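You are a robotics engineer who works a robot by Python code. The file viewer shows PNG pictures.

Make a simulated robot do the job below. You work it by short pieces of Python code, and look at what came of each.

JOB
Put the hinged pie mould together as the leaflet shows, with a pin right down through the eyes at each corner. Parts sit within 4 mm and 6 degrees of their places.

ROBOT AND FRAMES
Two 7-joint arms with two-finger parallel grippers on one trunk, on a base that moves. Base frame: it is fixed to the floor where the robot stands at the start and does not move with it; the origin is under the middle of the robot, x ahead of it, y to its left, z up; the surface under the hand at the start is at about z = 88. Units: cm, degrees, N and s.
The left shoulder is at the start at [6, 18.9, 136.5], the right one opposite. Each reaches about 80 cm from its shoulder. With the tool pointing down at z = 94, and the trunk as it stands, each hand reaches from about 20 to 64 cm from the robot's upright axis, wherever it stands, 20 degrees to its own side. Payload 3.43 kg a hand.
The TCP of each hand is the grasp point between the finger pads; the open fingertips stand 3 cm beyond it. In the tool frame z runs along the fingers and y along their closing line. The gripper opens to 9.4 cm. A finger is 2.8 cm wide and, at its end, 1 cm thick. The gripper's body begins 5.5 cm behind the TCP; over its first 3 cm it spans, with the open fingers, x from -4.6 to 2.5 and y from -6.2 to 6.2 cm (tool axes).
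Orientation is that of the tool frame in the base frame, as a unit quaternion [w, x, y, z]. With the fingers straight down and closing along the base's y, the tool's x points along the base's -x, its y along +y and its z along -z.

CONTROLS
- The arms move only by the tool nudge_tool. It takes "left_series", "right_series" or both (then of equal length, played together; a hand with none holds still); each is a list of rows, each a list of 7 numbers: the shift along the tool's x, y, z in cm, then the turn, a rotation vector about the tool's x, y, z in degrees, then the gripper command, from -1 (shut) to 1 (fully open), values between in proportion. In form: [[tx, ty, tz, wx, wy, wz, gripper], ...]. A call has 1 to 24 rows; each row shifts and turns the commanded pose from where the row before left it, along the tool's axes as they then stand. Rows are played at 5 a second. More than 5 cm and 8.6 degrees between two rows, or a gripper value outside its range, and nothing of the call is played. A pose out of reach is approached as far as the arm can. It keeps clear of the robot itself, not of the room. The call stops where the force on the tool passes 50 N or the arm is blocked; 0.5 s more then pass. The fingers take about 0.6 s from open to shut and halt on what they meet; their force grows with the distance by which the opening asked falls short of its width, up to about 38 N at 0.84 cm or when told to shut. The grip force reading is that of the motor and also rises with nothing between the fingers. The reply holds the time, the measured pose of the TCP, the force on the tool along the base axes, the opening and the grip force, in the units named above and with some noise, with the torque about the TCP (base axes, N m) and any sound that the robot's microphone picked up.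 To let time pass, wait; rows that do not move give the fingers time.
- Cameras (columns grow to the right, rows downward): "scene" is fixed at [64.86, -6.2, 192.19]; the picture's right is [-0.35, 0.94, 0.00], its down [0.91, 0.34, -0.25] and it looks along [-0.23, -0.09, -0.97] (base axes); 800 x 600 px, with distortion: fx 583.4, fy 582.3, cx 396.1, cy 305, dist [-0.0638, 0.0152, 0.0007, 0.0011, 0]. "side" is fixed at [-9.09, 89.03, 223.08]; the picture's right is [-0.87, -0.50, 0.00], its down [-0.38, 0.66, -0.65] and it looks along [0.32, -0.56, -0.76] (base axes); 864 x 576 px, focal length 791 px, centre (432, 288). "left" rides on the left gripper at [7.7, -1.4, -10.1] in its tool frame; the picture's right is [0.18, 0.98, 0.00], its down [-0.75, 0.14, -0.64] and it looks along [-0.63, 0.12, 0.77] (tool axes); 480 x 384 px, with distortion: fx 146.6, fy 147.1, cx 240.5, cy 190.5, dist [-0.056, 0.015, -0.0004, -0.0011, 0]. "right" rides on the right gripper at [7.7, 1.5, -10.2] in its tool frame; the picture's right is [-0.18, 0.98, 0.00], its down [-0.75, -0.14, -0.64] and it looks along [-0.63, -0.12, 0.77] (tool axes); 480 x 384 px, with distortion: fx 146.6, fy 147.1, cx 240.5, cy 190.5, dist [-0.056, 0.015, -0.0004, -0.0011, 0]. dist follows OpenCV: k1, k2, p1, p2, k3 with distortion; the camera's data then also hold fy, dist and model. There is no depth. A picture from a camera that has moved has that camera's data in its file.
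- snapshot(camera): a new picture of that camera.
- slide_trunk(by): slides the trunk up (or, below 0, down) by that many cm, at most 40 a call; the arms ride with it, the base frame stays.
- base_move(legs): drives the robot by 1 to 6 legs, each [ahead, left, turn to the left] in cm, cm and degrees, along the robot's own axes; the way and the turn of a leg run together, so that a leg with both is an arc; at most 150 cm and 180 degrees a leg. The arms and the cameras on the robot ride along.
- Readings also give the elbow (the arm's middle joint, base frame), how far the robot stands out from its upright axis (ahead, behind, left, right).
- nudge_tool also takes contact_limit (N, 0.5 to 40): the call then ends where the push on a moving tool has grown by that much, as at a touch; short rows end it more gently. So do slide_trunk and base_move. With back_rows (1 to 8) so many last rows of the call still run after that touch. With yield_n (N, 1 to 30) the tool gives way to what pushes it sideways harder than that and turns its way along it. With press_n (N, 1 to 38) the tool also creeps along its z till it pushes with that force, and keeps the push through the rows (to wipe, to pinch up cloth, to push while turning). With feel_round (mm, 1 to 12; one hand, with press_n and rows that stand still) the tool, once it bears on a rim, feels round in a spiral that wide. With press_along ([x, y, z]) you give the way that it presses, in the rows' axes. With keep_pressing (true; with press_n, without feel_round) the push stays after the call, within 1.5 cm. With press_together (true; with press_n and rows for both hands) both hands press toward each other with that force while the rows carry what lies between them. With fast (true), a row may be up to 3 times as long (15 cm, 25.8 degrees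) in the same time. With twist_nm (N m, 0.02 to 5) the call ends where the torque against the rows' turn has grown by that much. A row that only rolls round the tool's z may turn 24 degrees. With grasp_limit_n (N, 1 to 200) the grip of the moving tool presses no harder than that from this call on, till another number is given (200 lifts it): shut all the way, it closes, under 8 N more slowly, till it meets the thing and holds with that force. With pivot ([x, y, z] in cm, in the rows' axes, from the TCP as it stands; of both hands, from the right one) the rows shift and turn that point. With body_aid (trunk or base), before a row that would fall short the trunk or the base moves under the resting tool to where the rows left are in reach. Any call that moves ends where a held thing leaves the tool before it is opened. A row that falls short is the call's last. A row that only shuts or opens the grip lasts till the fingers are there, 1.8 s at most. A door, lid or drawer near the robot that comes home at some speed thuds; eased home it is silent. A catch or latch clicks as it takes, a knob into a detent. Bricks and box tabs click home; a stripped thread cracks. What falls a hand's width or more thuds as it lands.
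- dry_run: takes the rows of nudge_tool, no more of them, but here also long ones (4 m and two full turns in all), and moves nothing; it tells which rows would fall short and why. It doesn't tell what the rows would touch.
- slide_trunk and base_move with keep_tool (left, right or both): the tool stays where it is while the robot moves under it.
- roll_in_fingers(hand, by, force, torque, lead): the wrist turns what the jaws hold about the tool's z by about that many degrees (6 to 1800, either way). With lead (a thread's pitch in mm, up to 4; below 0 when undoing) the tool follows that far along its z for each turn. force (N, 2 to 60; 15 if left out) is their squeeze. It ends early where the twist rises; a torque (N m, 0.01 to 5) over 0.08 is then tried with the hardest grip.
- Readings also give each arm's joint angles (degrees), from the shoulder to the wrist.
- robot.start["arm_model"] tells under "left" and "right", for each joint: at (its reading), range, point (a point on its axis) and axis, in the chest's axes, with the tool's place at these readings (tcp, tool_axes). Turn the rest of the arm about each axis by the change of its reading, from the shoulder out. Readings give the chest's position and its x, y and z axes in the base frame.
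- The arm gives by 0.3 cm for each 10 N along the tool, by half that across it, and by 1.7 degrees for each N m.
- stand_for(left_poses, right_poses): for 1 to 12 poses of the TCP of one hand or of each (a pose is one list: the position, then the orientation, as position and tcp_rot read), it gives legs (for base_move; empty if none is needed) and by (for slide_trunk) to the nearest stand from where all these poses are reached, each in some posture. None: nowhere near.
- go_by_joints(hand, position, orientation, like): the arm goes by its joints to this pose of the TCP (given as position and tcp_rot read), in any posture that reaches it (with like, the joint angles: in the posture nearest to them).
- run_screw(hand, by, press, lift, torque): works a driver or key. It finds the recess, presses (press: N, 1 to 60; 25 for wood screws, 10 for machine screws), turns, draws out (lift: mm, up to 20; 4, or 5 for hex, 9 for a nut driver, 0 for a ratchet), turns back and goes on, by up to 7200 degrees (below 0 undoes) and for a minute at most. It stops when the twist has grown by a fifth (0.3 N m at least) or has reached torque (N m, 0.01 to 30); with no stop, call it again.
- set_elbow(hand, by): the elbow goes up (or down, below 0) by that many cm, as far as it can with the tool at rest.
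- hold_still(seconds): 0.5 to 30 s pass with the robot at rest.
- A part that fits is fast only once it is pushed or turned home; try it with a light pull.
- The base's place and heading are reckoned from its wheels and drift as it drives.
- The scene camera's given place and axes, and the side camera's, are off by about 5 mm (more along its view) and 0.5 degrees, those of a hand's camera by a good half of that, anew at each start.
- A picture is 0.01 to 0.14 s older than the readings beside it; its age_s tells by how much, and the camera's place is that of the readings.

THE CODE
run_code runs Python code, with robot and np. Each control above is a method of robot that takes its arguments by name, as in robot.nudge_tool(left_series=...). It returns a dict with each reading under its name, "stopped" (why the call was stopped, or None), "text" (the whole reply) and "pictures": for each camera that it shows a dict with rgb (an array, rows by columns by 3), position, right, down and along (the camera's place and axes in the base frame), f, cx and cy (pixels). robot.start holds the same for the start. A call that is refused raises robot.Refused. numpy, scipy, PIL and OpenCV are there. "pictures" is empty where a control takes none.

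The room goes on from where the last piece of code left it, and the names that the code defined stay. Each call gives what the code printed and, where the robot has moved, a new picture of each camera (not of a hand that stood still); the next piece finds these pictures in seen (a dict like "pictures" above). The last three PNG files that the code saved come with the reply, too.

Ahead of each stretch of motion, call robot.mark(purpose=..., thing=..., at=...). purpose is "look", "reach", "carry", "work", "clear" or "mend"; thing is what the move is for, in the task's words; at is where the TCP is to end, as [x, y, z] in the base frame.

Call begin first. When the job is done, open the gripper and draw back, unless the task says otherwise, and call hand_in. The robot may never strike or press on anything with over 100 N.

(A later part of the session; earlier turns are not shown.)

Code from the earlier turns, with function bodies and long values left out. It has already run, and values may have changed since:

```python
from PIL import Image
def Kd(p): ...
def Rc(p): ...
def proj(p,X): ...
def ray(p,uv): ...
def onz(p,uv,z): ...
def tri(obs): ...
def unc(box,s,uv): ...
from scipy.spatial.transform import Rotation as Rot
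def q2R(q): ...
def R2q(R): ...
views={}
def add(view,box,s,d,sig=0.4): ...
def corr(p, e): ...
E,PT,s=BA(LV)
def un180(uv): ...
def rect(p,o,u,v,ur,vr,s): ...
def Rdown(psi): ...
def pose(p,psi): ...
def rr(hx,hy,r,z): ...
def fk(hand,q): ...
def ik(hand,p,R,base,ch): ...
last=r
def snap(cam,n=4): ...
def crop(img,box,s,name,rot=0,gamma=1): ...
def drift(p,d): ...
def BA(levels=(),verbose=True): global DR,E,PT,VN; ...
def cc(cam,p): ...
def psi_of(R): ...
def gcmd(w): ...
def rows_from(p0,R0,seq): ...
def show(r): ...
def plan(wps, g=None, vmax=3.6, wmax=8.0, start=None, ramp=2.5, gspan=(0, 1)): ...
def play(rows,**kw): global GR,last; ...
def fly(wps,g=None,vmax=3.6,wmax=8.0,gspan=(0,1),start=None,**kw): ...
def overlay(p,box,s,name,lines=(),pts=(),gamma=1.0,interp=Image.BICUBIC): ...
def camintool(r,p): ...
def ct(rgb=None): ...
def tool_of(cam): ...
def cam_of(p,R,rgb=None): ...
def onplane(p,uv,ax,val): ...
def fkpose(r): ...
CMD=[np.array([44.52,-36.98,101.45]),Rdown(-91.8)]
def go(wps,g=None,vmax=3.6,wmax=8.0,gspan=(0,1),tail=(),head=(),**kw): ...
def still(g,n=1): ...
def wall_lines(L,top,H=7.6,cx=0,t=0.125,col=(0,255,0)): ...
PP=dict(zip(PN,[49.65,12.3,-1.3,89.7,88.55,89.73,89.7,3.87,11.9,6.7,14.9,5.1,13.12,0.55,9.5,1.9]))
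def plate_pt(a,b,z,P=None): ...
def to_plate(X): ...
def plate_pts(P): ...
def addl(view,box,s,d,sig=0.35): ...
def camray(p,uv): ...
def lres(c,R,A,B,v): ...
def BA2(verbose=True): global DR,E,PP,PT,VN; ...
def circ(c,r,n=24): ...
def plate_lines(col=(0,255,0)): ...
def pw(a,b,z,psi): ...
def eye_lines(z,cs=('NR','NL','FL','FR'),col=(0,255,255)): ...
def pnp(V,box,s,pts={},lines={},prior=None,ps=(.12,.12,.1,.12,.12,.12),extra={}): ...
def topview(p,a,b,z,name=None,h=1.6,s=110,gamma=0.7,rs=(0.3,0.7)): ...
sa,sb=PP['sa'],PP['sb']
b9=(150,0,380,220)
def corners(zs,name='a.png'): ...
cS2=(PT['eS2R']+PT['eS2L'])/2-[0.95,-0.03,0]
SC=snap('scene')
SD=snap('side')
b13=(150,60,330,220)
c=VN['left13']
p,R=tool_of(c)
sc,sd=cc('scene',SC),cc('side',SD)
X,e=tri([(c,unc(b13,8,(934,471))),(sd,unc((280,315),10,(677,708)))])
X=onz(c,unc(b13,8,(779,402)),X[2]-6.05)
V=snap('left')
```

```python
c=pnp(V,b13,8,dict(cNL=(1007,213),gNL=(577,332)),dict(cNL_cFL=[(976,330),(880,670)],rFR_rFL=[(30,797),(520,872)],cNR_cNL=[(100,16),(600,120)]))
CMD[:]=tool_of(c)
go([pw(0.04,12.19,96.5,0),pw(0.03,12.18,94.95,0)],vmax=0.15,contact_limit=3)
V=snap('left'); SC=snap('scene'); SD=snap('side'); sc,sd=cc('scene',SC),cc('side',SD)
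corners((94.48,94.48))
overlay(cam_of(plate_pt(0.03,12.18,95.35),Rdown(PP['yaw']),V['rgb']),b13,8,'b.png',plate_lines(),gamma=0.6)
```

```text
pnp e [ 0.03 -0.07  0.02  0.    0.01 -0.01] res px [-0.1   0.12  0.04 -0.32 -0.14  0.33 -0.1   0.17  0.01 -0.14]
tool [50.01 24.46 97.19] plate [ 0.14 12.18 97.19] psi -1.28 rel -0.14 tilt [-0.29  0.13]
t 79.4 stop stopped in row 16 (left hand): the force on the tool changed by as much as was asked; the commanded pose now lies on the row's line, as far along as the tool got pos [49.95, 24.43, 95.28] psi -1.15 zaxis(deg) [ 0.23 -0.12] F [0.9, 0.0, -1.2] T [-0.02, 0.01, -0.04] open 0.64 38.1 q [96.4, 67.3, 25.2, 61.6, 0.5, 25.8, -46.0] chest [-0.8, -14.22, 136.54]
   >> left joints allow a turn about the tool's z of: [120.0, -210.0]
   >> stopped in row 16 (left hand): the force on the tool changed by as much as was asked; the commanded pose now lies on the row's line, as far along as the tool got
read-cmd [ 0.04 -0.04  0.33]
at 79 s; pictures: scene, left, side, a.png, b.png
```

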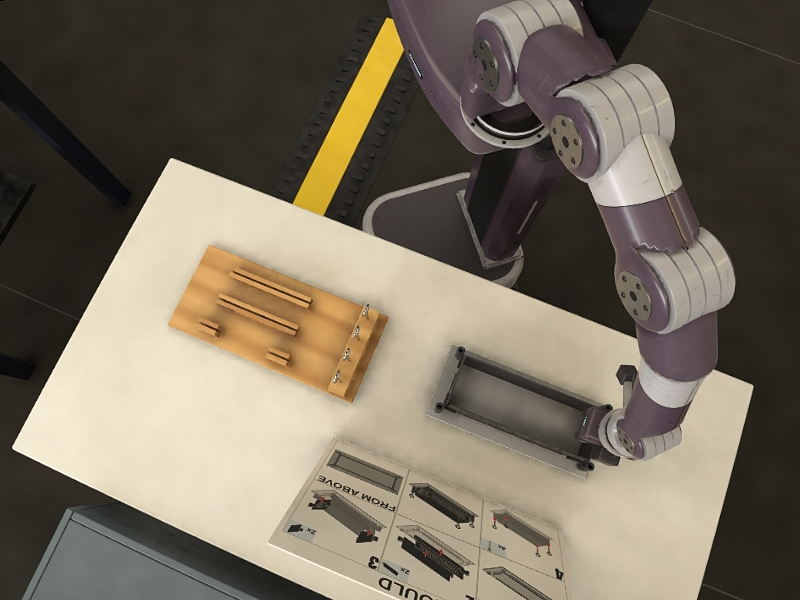

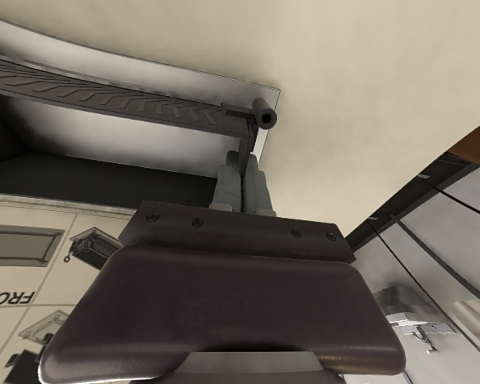

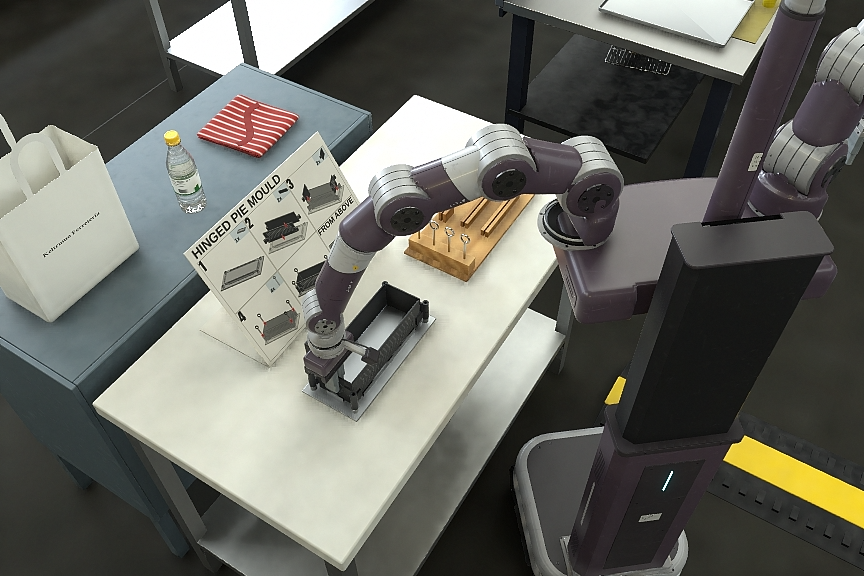

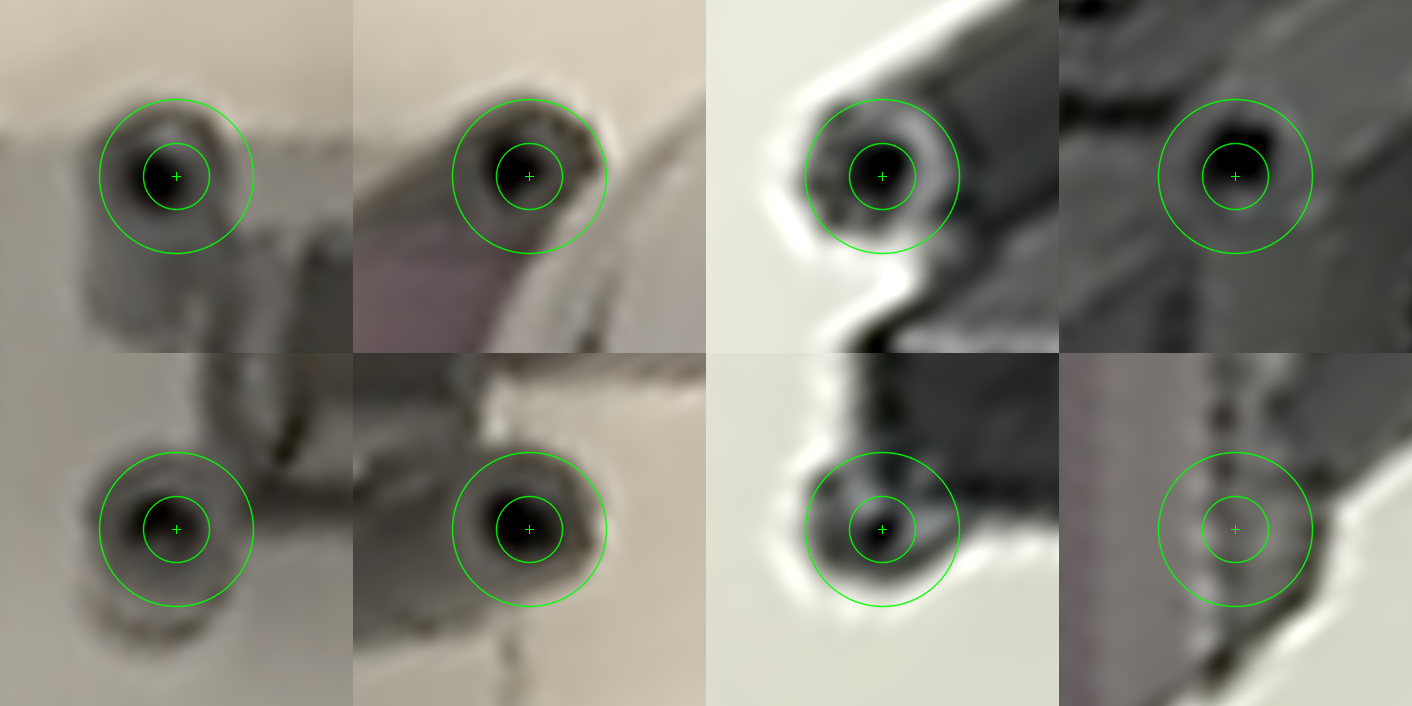

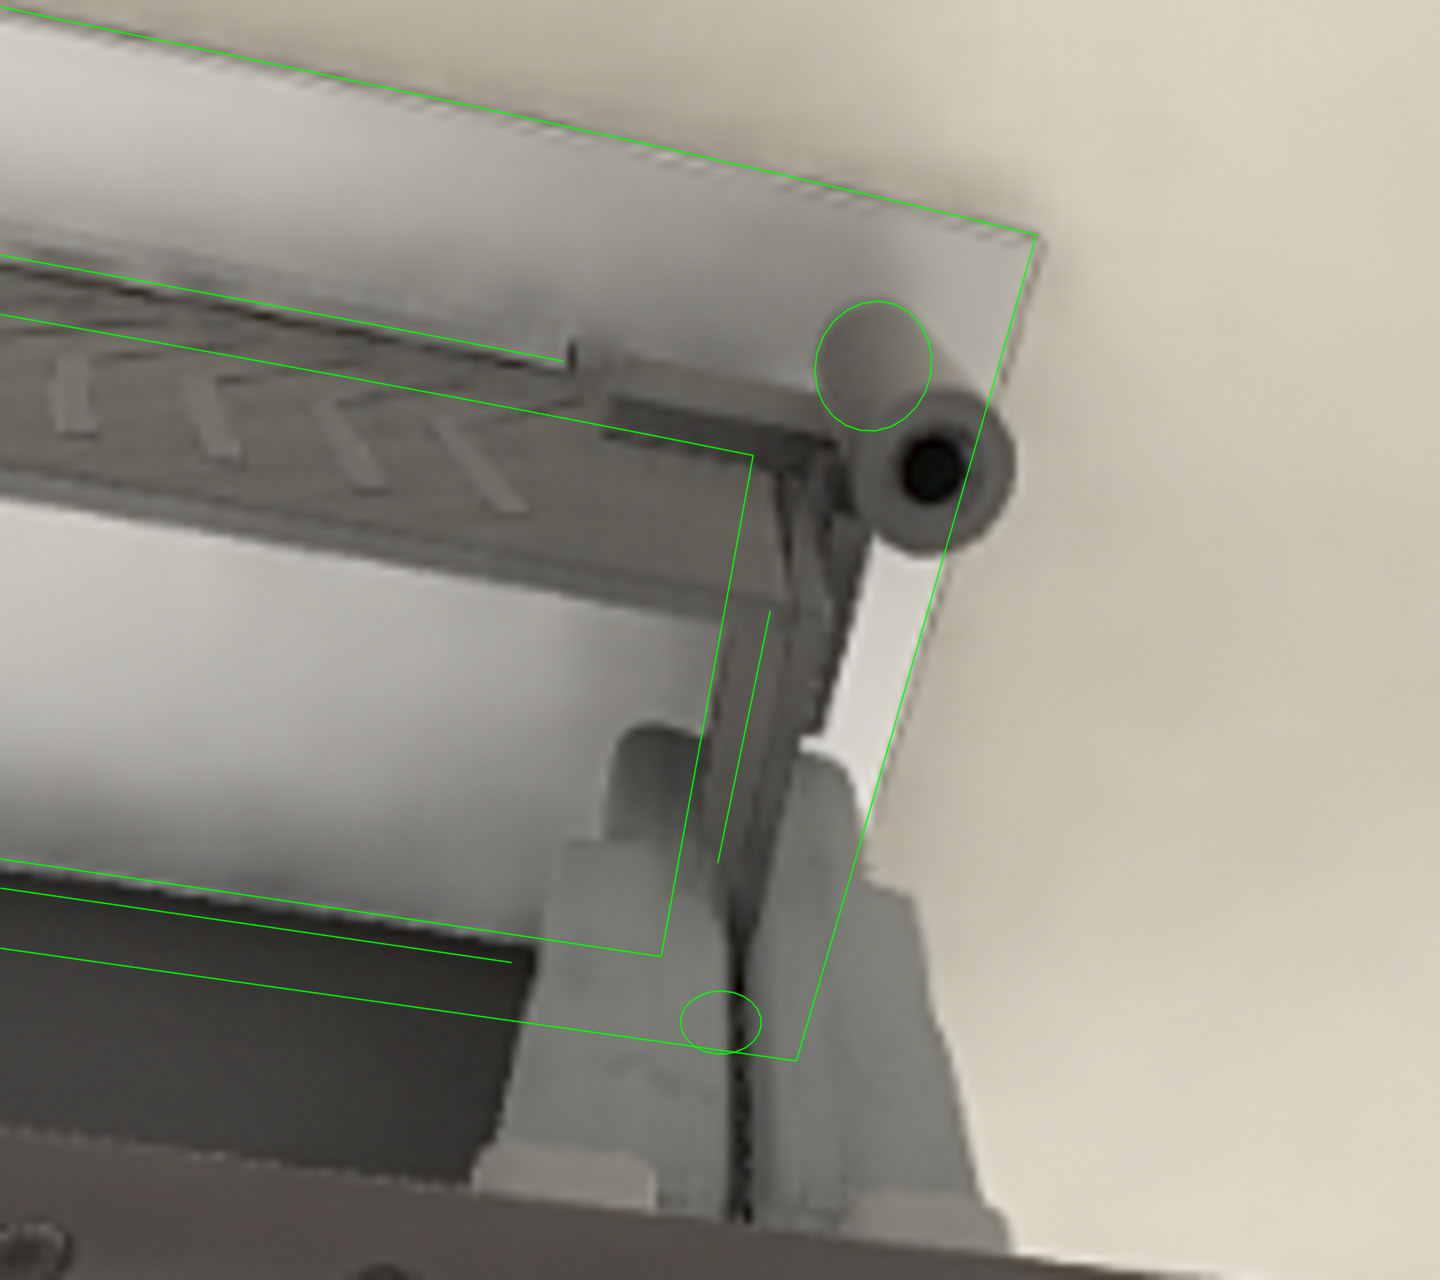

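```python
play([[-0.05,0,0,0,0,0,-1],[-0.04,0,0,0,0,0,-1]])
robot.mark(purpose='clear',thing='second short wall',at=list(plate_pt(0.03,12.13,100.5)))
CMD[:]=[plate_pt(0.03,12.13,95.3),Rdown(-1.15)]
go([pw(0.03,12.13,100.5,0)],g=gcmd(2.6),vmax=2.5,gspan=(-1,0),head=[[0,0,0,0,0,0,gcmd(1.2)],[0,0,0,0,0,0,gcmd(2.2)]])
VA=snap('left',3)
q=PT['p4']
robot.mark(purpose='reach',thing='first pin',at=[q[0],q[1],99.6])
go([(50.5,20,104.5,-1.2),(55.5,-12,105.5,-1.7),(q[0],q[1]+0.15,103.3,-1.7)],vmax=4.2,wmax=8.4)
V=snap('left'); SC=snap('scene'); SD=snap('side'); sc,sd=cc('scene',SC),cc('side',SD)
corners((94.45,94.45))
bp=(170,0,330,220)
overlay(cc('left',V),bp,6,'b.png',pts=[(v,(0,255,0)) for k,v in PT.items() if k[0] in 'kbph'],gamma=0.8)
overlay(cc('left',VA),b13,8,'c.png',plate_lines()+eye_lines(94.45),gamma=0.6)
```

```text
t 80.0 stop None pos [50.02, 24.43, 95.15] psi -1.15 zaxis(deg) [ 0.11 -0.12] F [-1.0, 1.1, -0.6] T [0.08, 0.0, -0.03] open 0.64 37.4 q [96.2, 67.4, 25.1, 61.5, 0.2, 25.9, -45.6] chest [-0.82, -14.2, 136.54]
   >> left joints allow a turn about the tool's z of: [120.0, -210.0]
t 82.0 stop None pos [50.18, 24.55, 100.4] psi -1.15 zaxis(deg) [ 0.11 -0.  ] F [0.7, -0.6, 0.7] T [-0.02, 0.01, -0.01] open 2.57 0.1 q [96.2, 58.3, 25.8, 67.6, 0.2, 28.3, -45.6] chest [-0.83, -14.24, 136.54]
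   >> left joints allow a turn about the tool's z of: [120.0, -210.0]
read-cmd [ 0.27  0.13 -0.1 ]
t 85.6 stop None pos [56.52, -18.3, 103.06] psi -1.49 zaxis(deg) [ 0.34 -0.12] F [-0.4, 0.2, -0.3] T [0.02, 0.0, -0.01] open 2.57 0.1 q [36.5, 45.2, 32.7, 81.6, 0.0, 20.1, 13.9] chest [-0.91, -14.33, 136.63]
   >> left joints allow a turn about the tool's z of: [180.0, -150.0]
read-cmd [ 0.28 -0.06 -0.24]
at 86 s; pictures: scene, left, side, a.png, b.png, c.png
```

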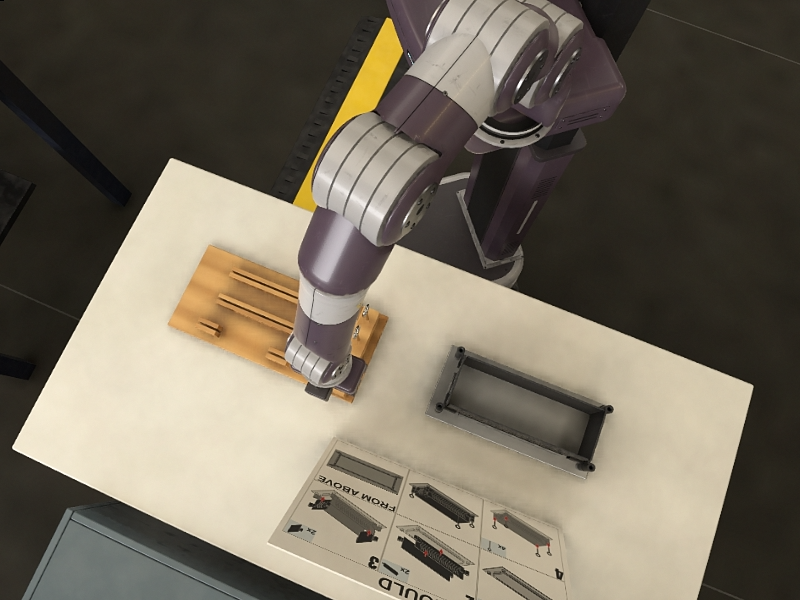

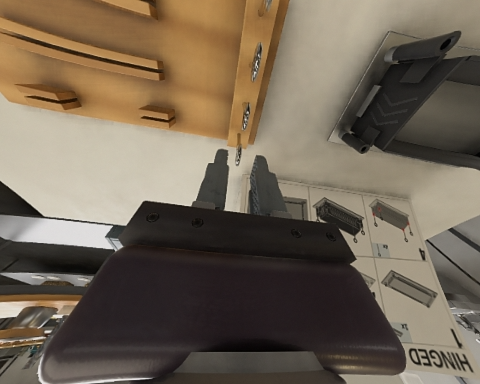

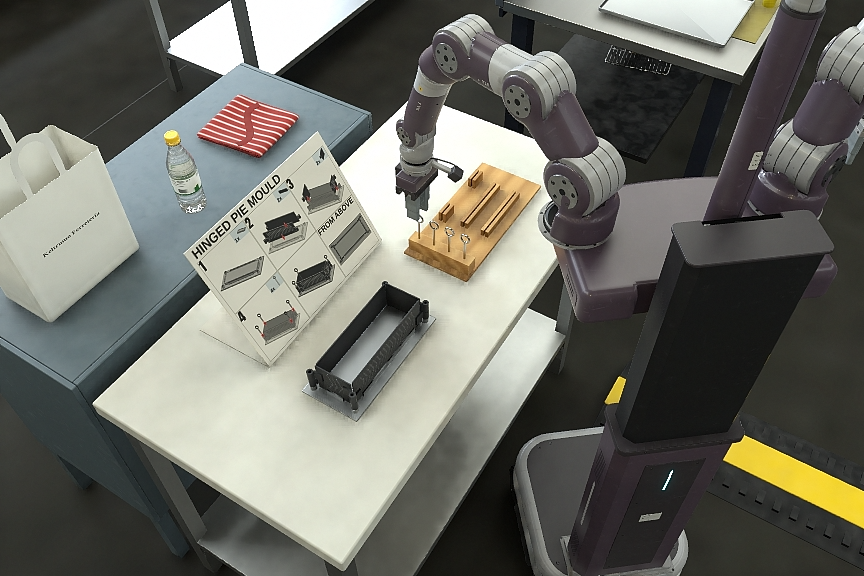

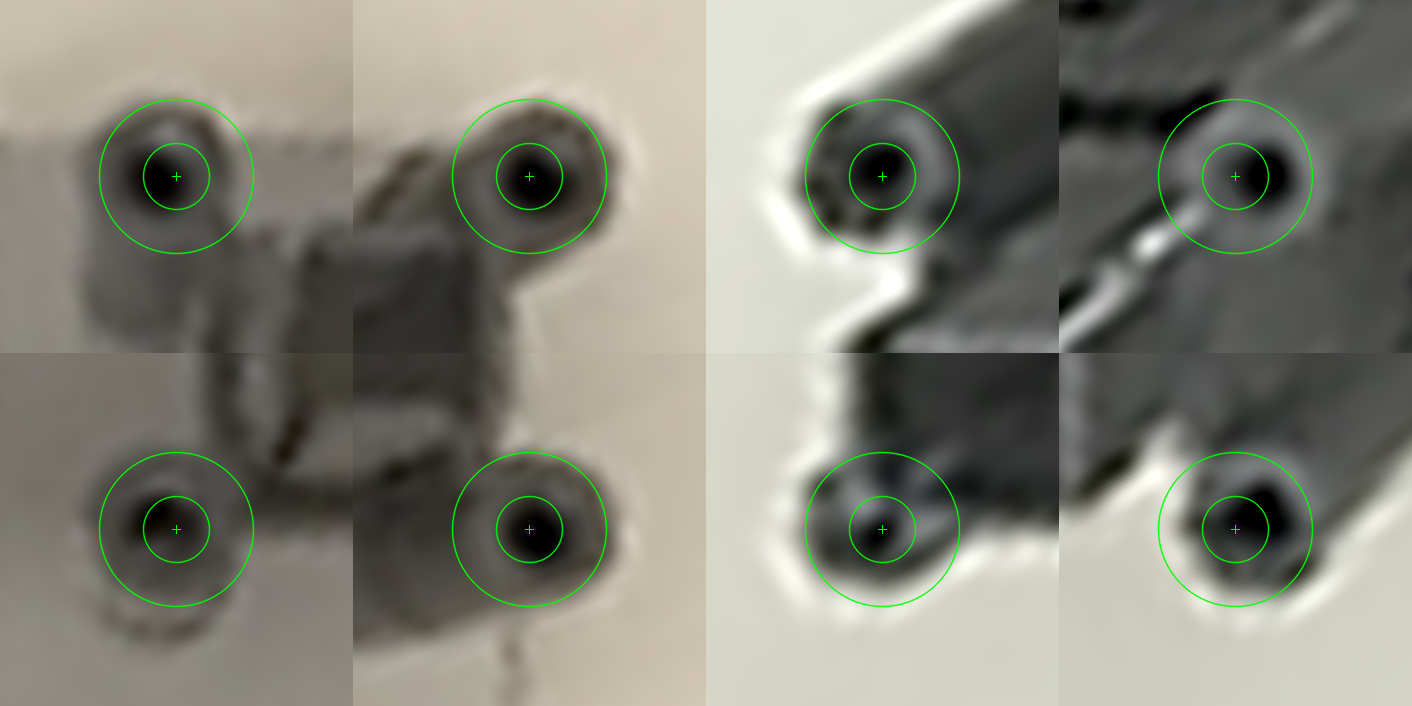

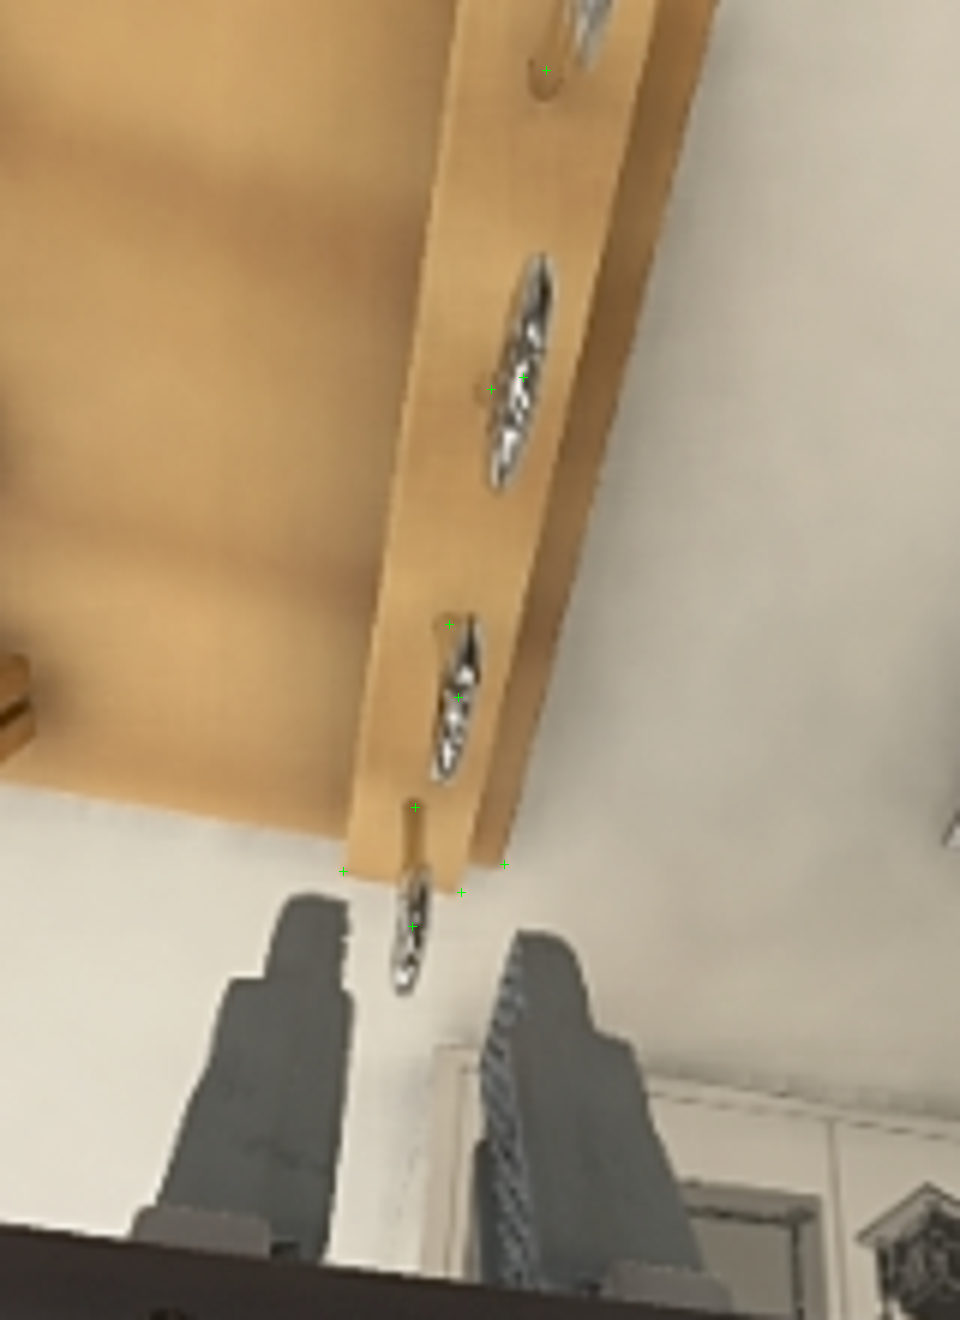

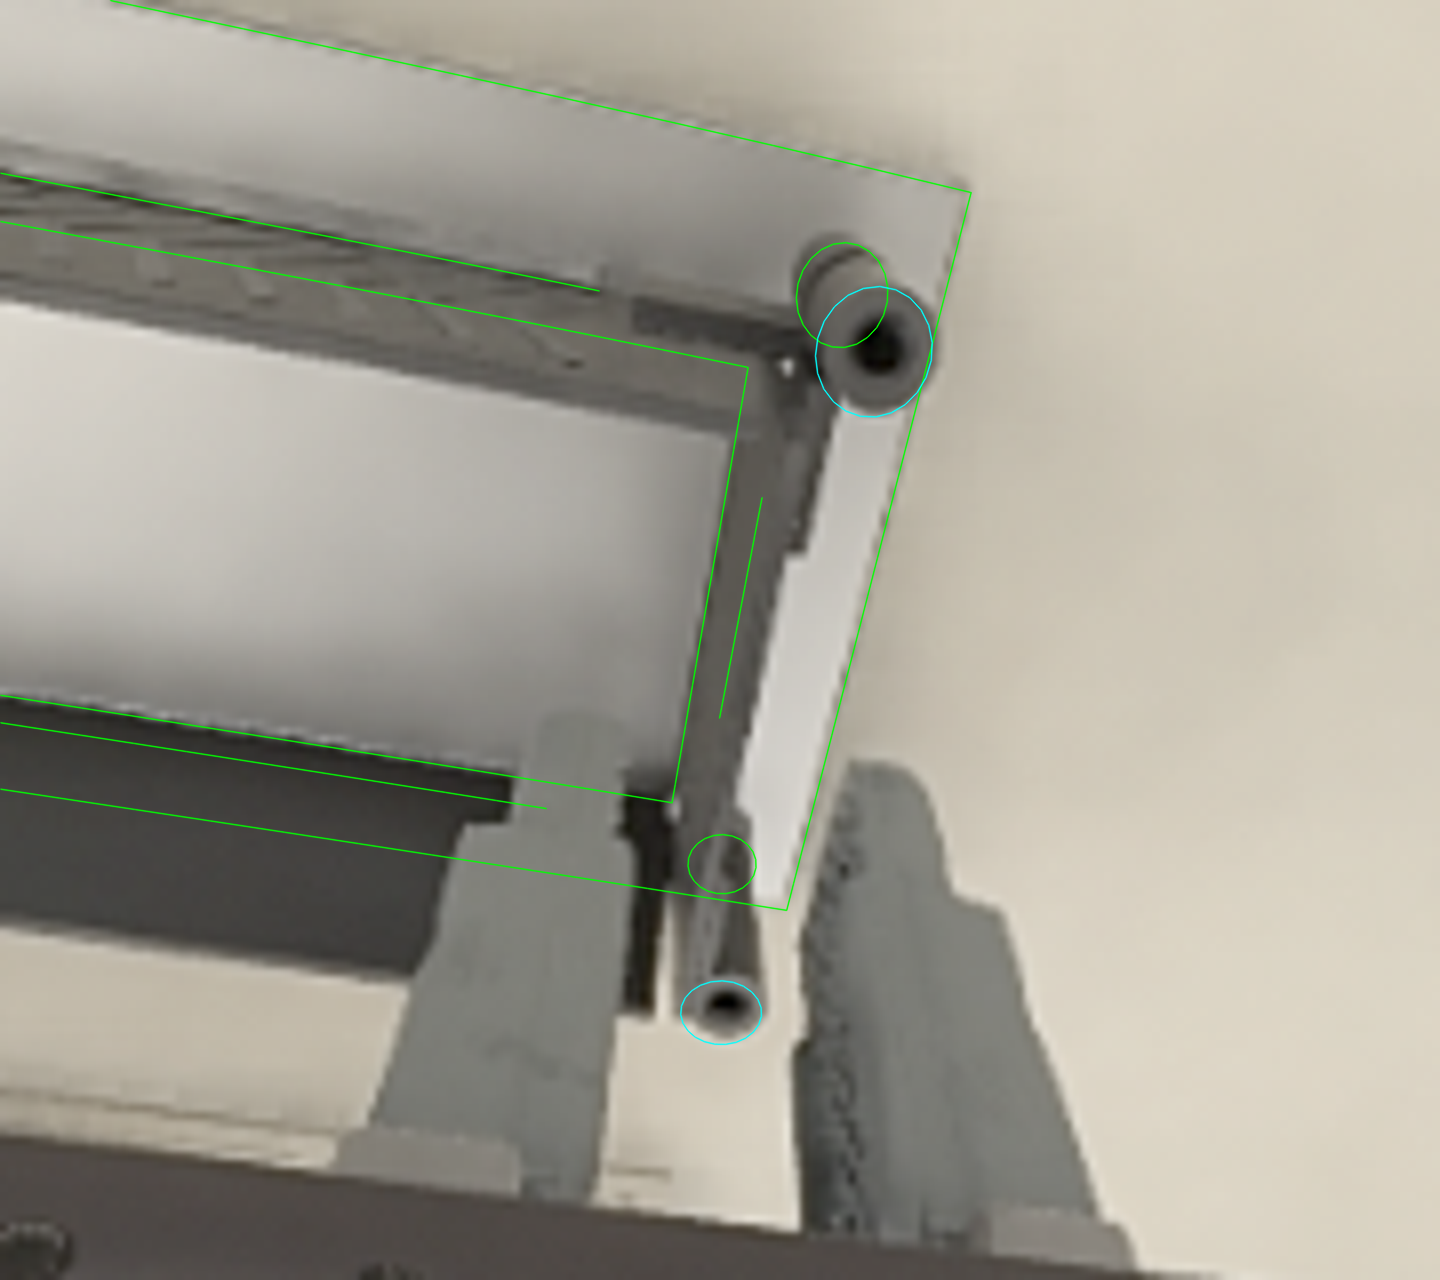

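```python
c=pnp(V,bp,6,dict(h1=(546,72),h4=(414,806),bFR=(345,872),bFL=(459,891),kFL=(503,866),p4=(411,928),p3=(457,699),p2=(521,378)))
CMD[:]=tool_of(c)
q=(PT['p4']+PT['h4'])/2
go([(q[0],q[1],99.65,-1.6)],g=gcmd(2.0),vmax=1.8,tail=still(-1))
V=snap('left'); GP=V
overlay(cc('left',V),bp,6,'b.png',pts=[(v,(0,255,0)) for k,v in PT.items() if k[0] in 'kbph'],gamma=0.8)
SD=snap('side'); overlay(cc('side',SD),(385,170,485,270),10,'a.png',[([q*[1,1,0]+[0,0,91.8],q*[1,1,0]+[0,0,98]],(0,255,0))])
```

```text
pnp e [ 0.02 -0.02 -0.01 -0.   -0.   -0.02] res px [-0.1  -0.06  0.03  0.34 -0.42  0.03  0.15  0.23  0.08 -0.26  0.05 -0.19  0.06 -0.17  0.06  0.13]
tool [ 56.44 -18.23 103.06] plate [  7.41 -30.37 103.06] psi -1.51 rel -0.37 tilt [ 0.39 -0.07]
t 87.3 stop None pos [56.4, -18.27, 99.7] psi -1.49 zaxis(deg) [-0.35 -0.11] F [-0.9, 0.5, 0.0] T [-0.08, 0.06, -0.01] open 0.39 37.9 q [36.4, 51.1, 32.8, 77.5, 0.9, 18.9, 13.2] chest [-0.92, -14.33, 136.63]
   >> left joints allow a turn about the tool's z of: [180.0, -150.0]
read-cmd [0.13 0.12 0.05]
at 87 s; pictures: scene, left, side, b.png, a.png
```

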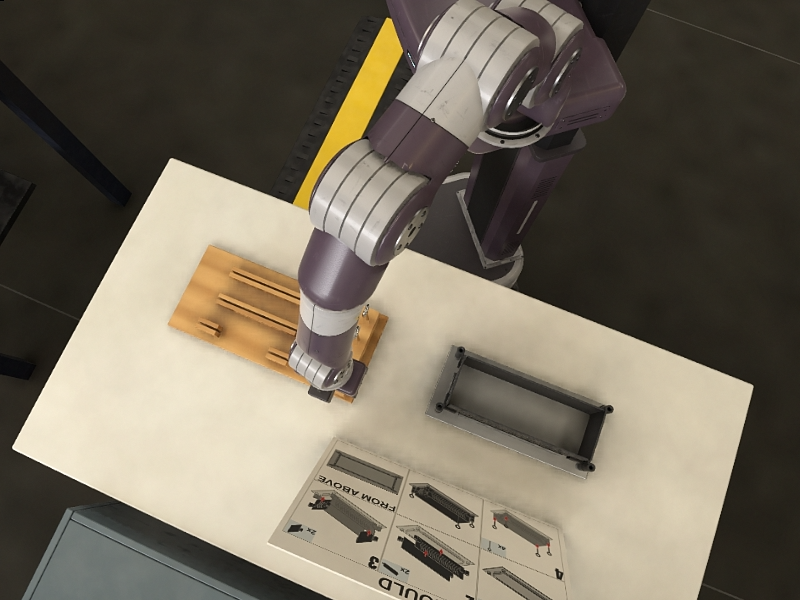

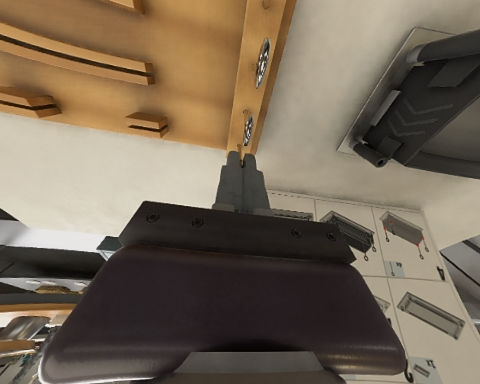

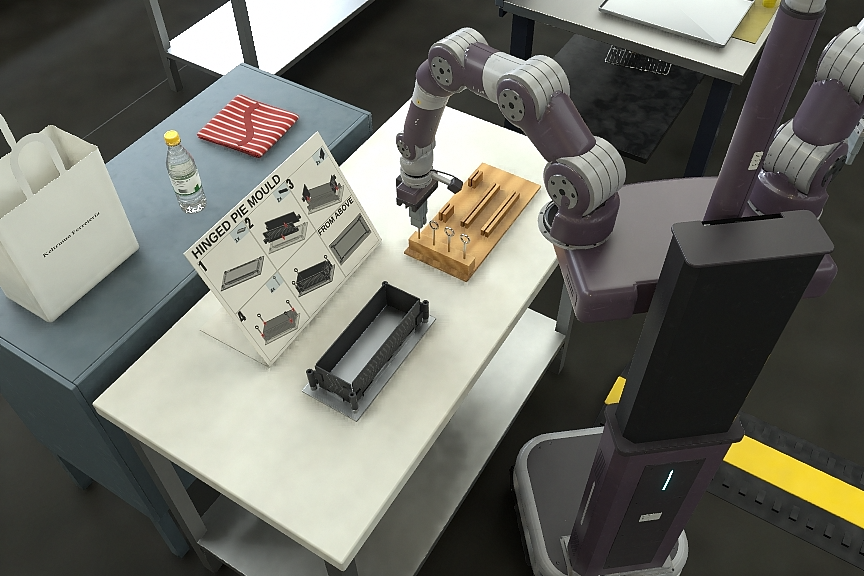

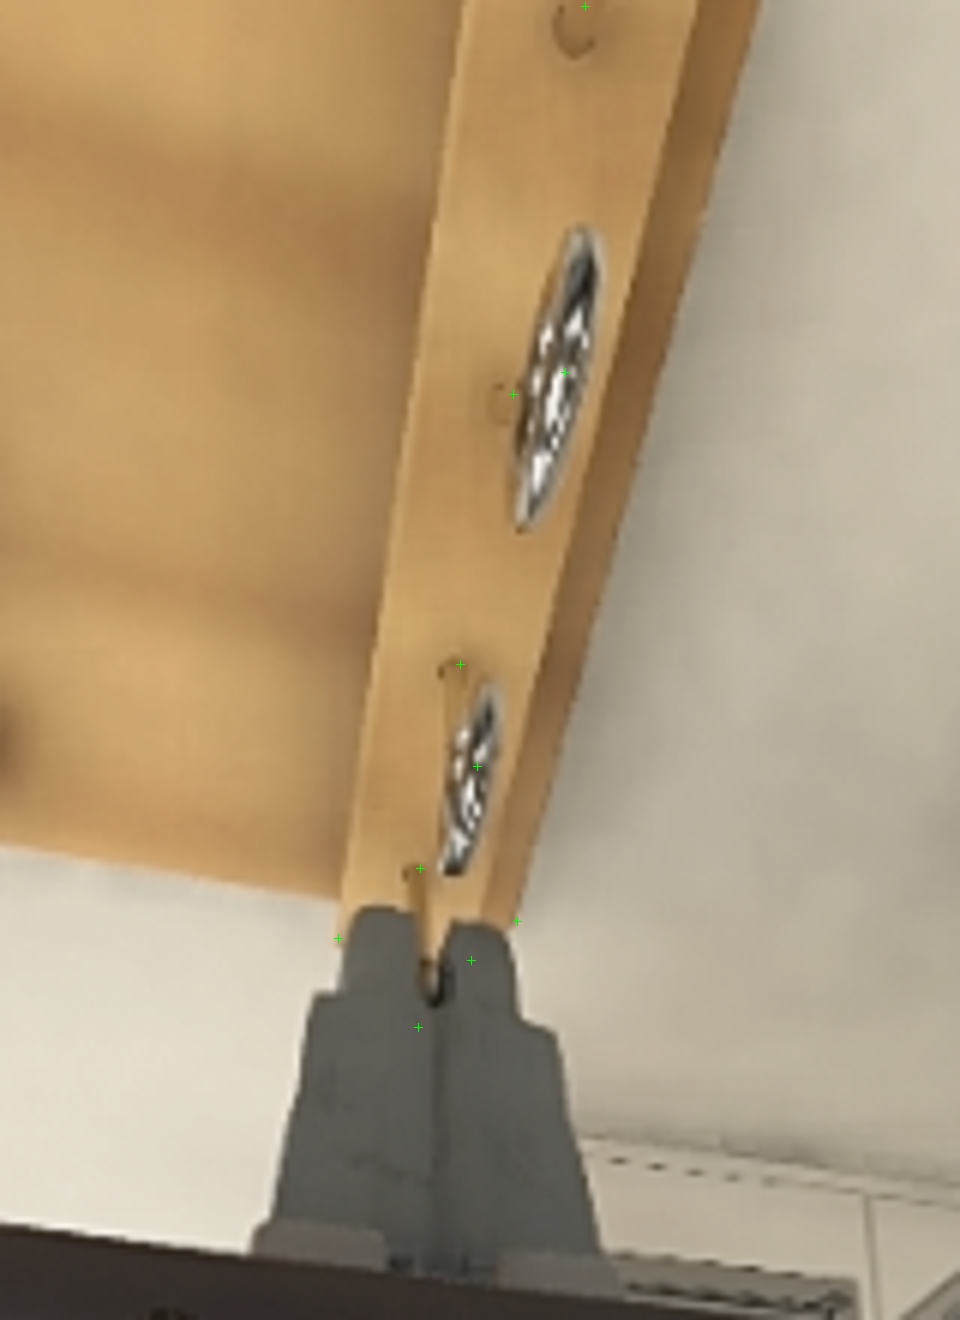

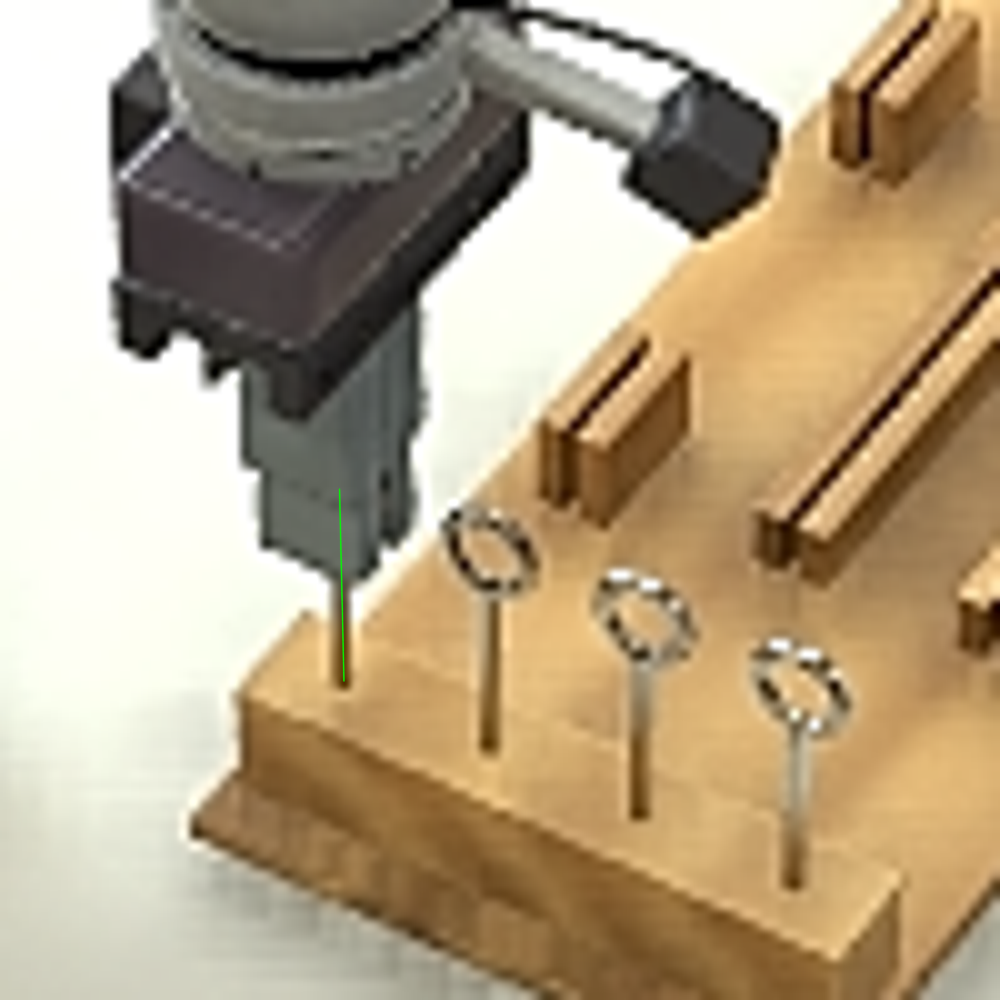

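```python
def setcmd(p,R,k=0.6):
    a=psi_of(R); t=Rot.from_matrix(Rdown(a).T@R).as_rotvec()
    CMD[:]=[np.array(p,float),Rdown(a)@Rot.from_rotvec(k*t).as_matrix()]
setcmd(CMD[0],q2R(last['left_tcp_rot']))
sa,sb=PP['sa'],PP['sb']
robot.mark(purpose='carry',thing='first pin to the far left corner',at=list(plate_pt(sa,sb,99.7)))
go([(q[0],q[1],102,-1.5),(q[0],q[1],105,-1.5),(56.1,-13,109,-10),(55.2,20,109.7,-84),pw(sa-0.1,sb,107.4,-90)],vmax=3.6,wmax=8.4)
V=snap('left'); SC=snap('scene'); SD=snap('side'); sc,sd=cc('scene',SC),cc('side',SD)
p,R=tool_of(cc('left',V)); print(to_plate(p),psi_of(R),np.degrees(R[:2,2]))
bq=(160,100,280,215)
overlay(cc('left',V),bq,11,'a.png',pts=[(v,(0,255,0)) for v in plate_pts(PP).values()],gamma=0.6)
bz=(220,120,260,160)
overlay(cc('left',V),bz,25,'b.png',gamma=0.6)
overlay(sd,(280,320,360,400),12,'c.png',gamma=0.7)
```

```text
t 91.8 stop None pos [55.06, 25.29, 107.65] psi -91.30 zaxis(deg) [ 0.24 -0.08] F [0.2, 0.1, 0.4] T [0.01, -0.02, 0.0] open 0.39 37.8 q [93.2, 54.9, 20.3, 64.0, 0.4, 40.6, -132.7] chest [-1.04, -14.28, 136.41]
   >> left joints allow a turn about the tool's z of: [40.0, -300.0]
read-cmd [ 0.15 -0.04  0.25]
[  5.    13.25 107.77] -91.13954267841297 [ 0.38 -0.12]
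at 92 s; pictures: scene, left, side, a.png, b.png, c.png
```

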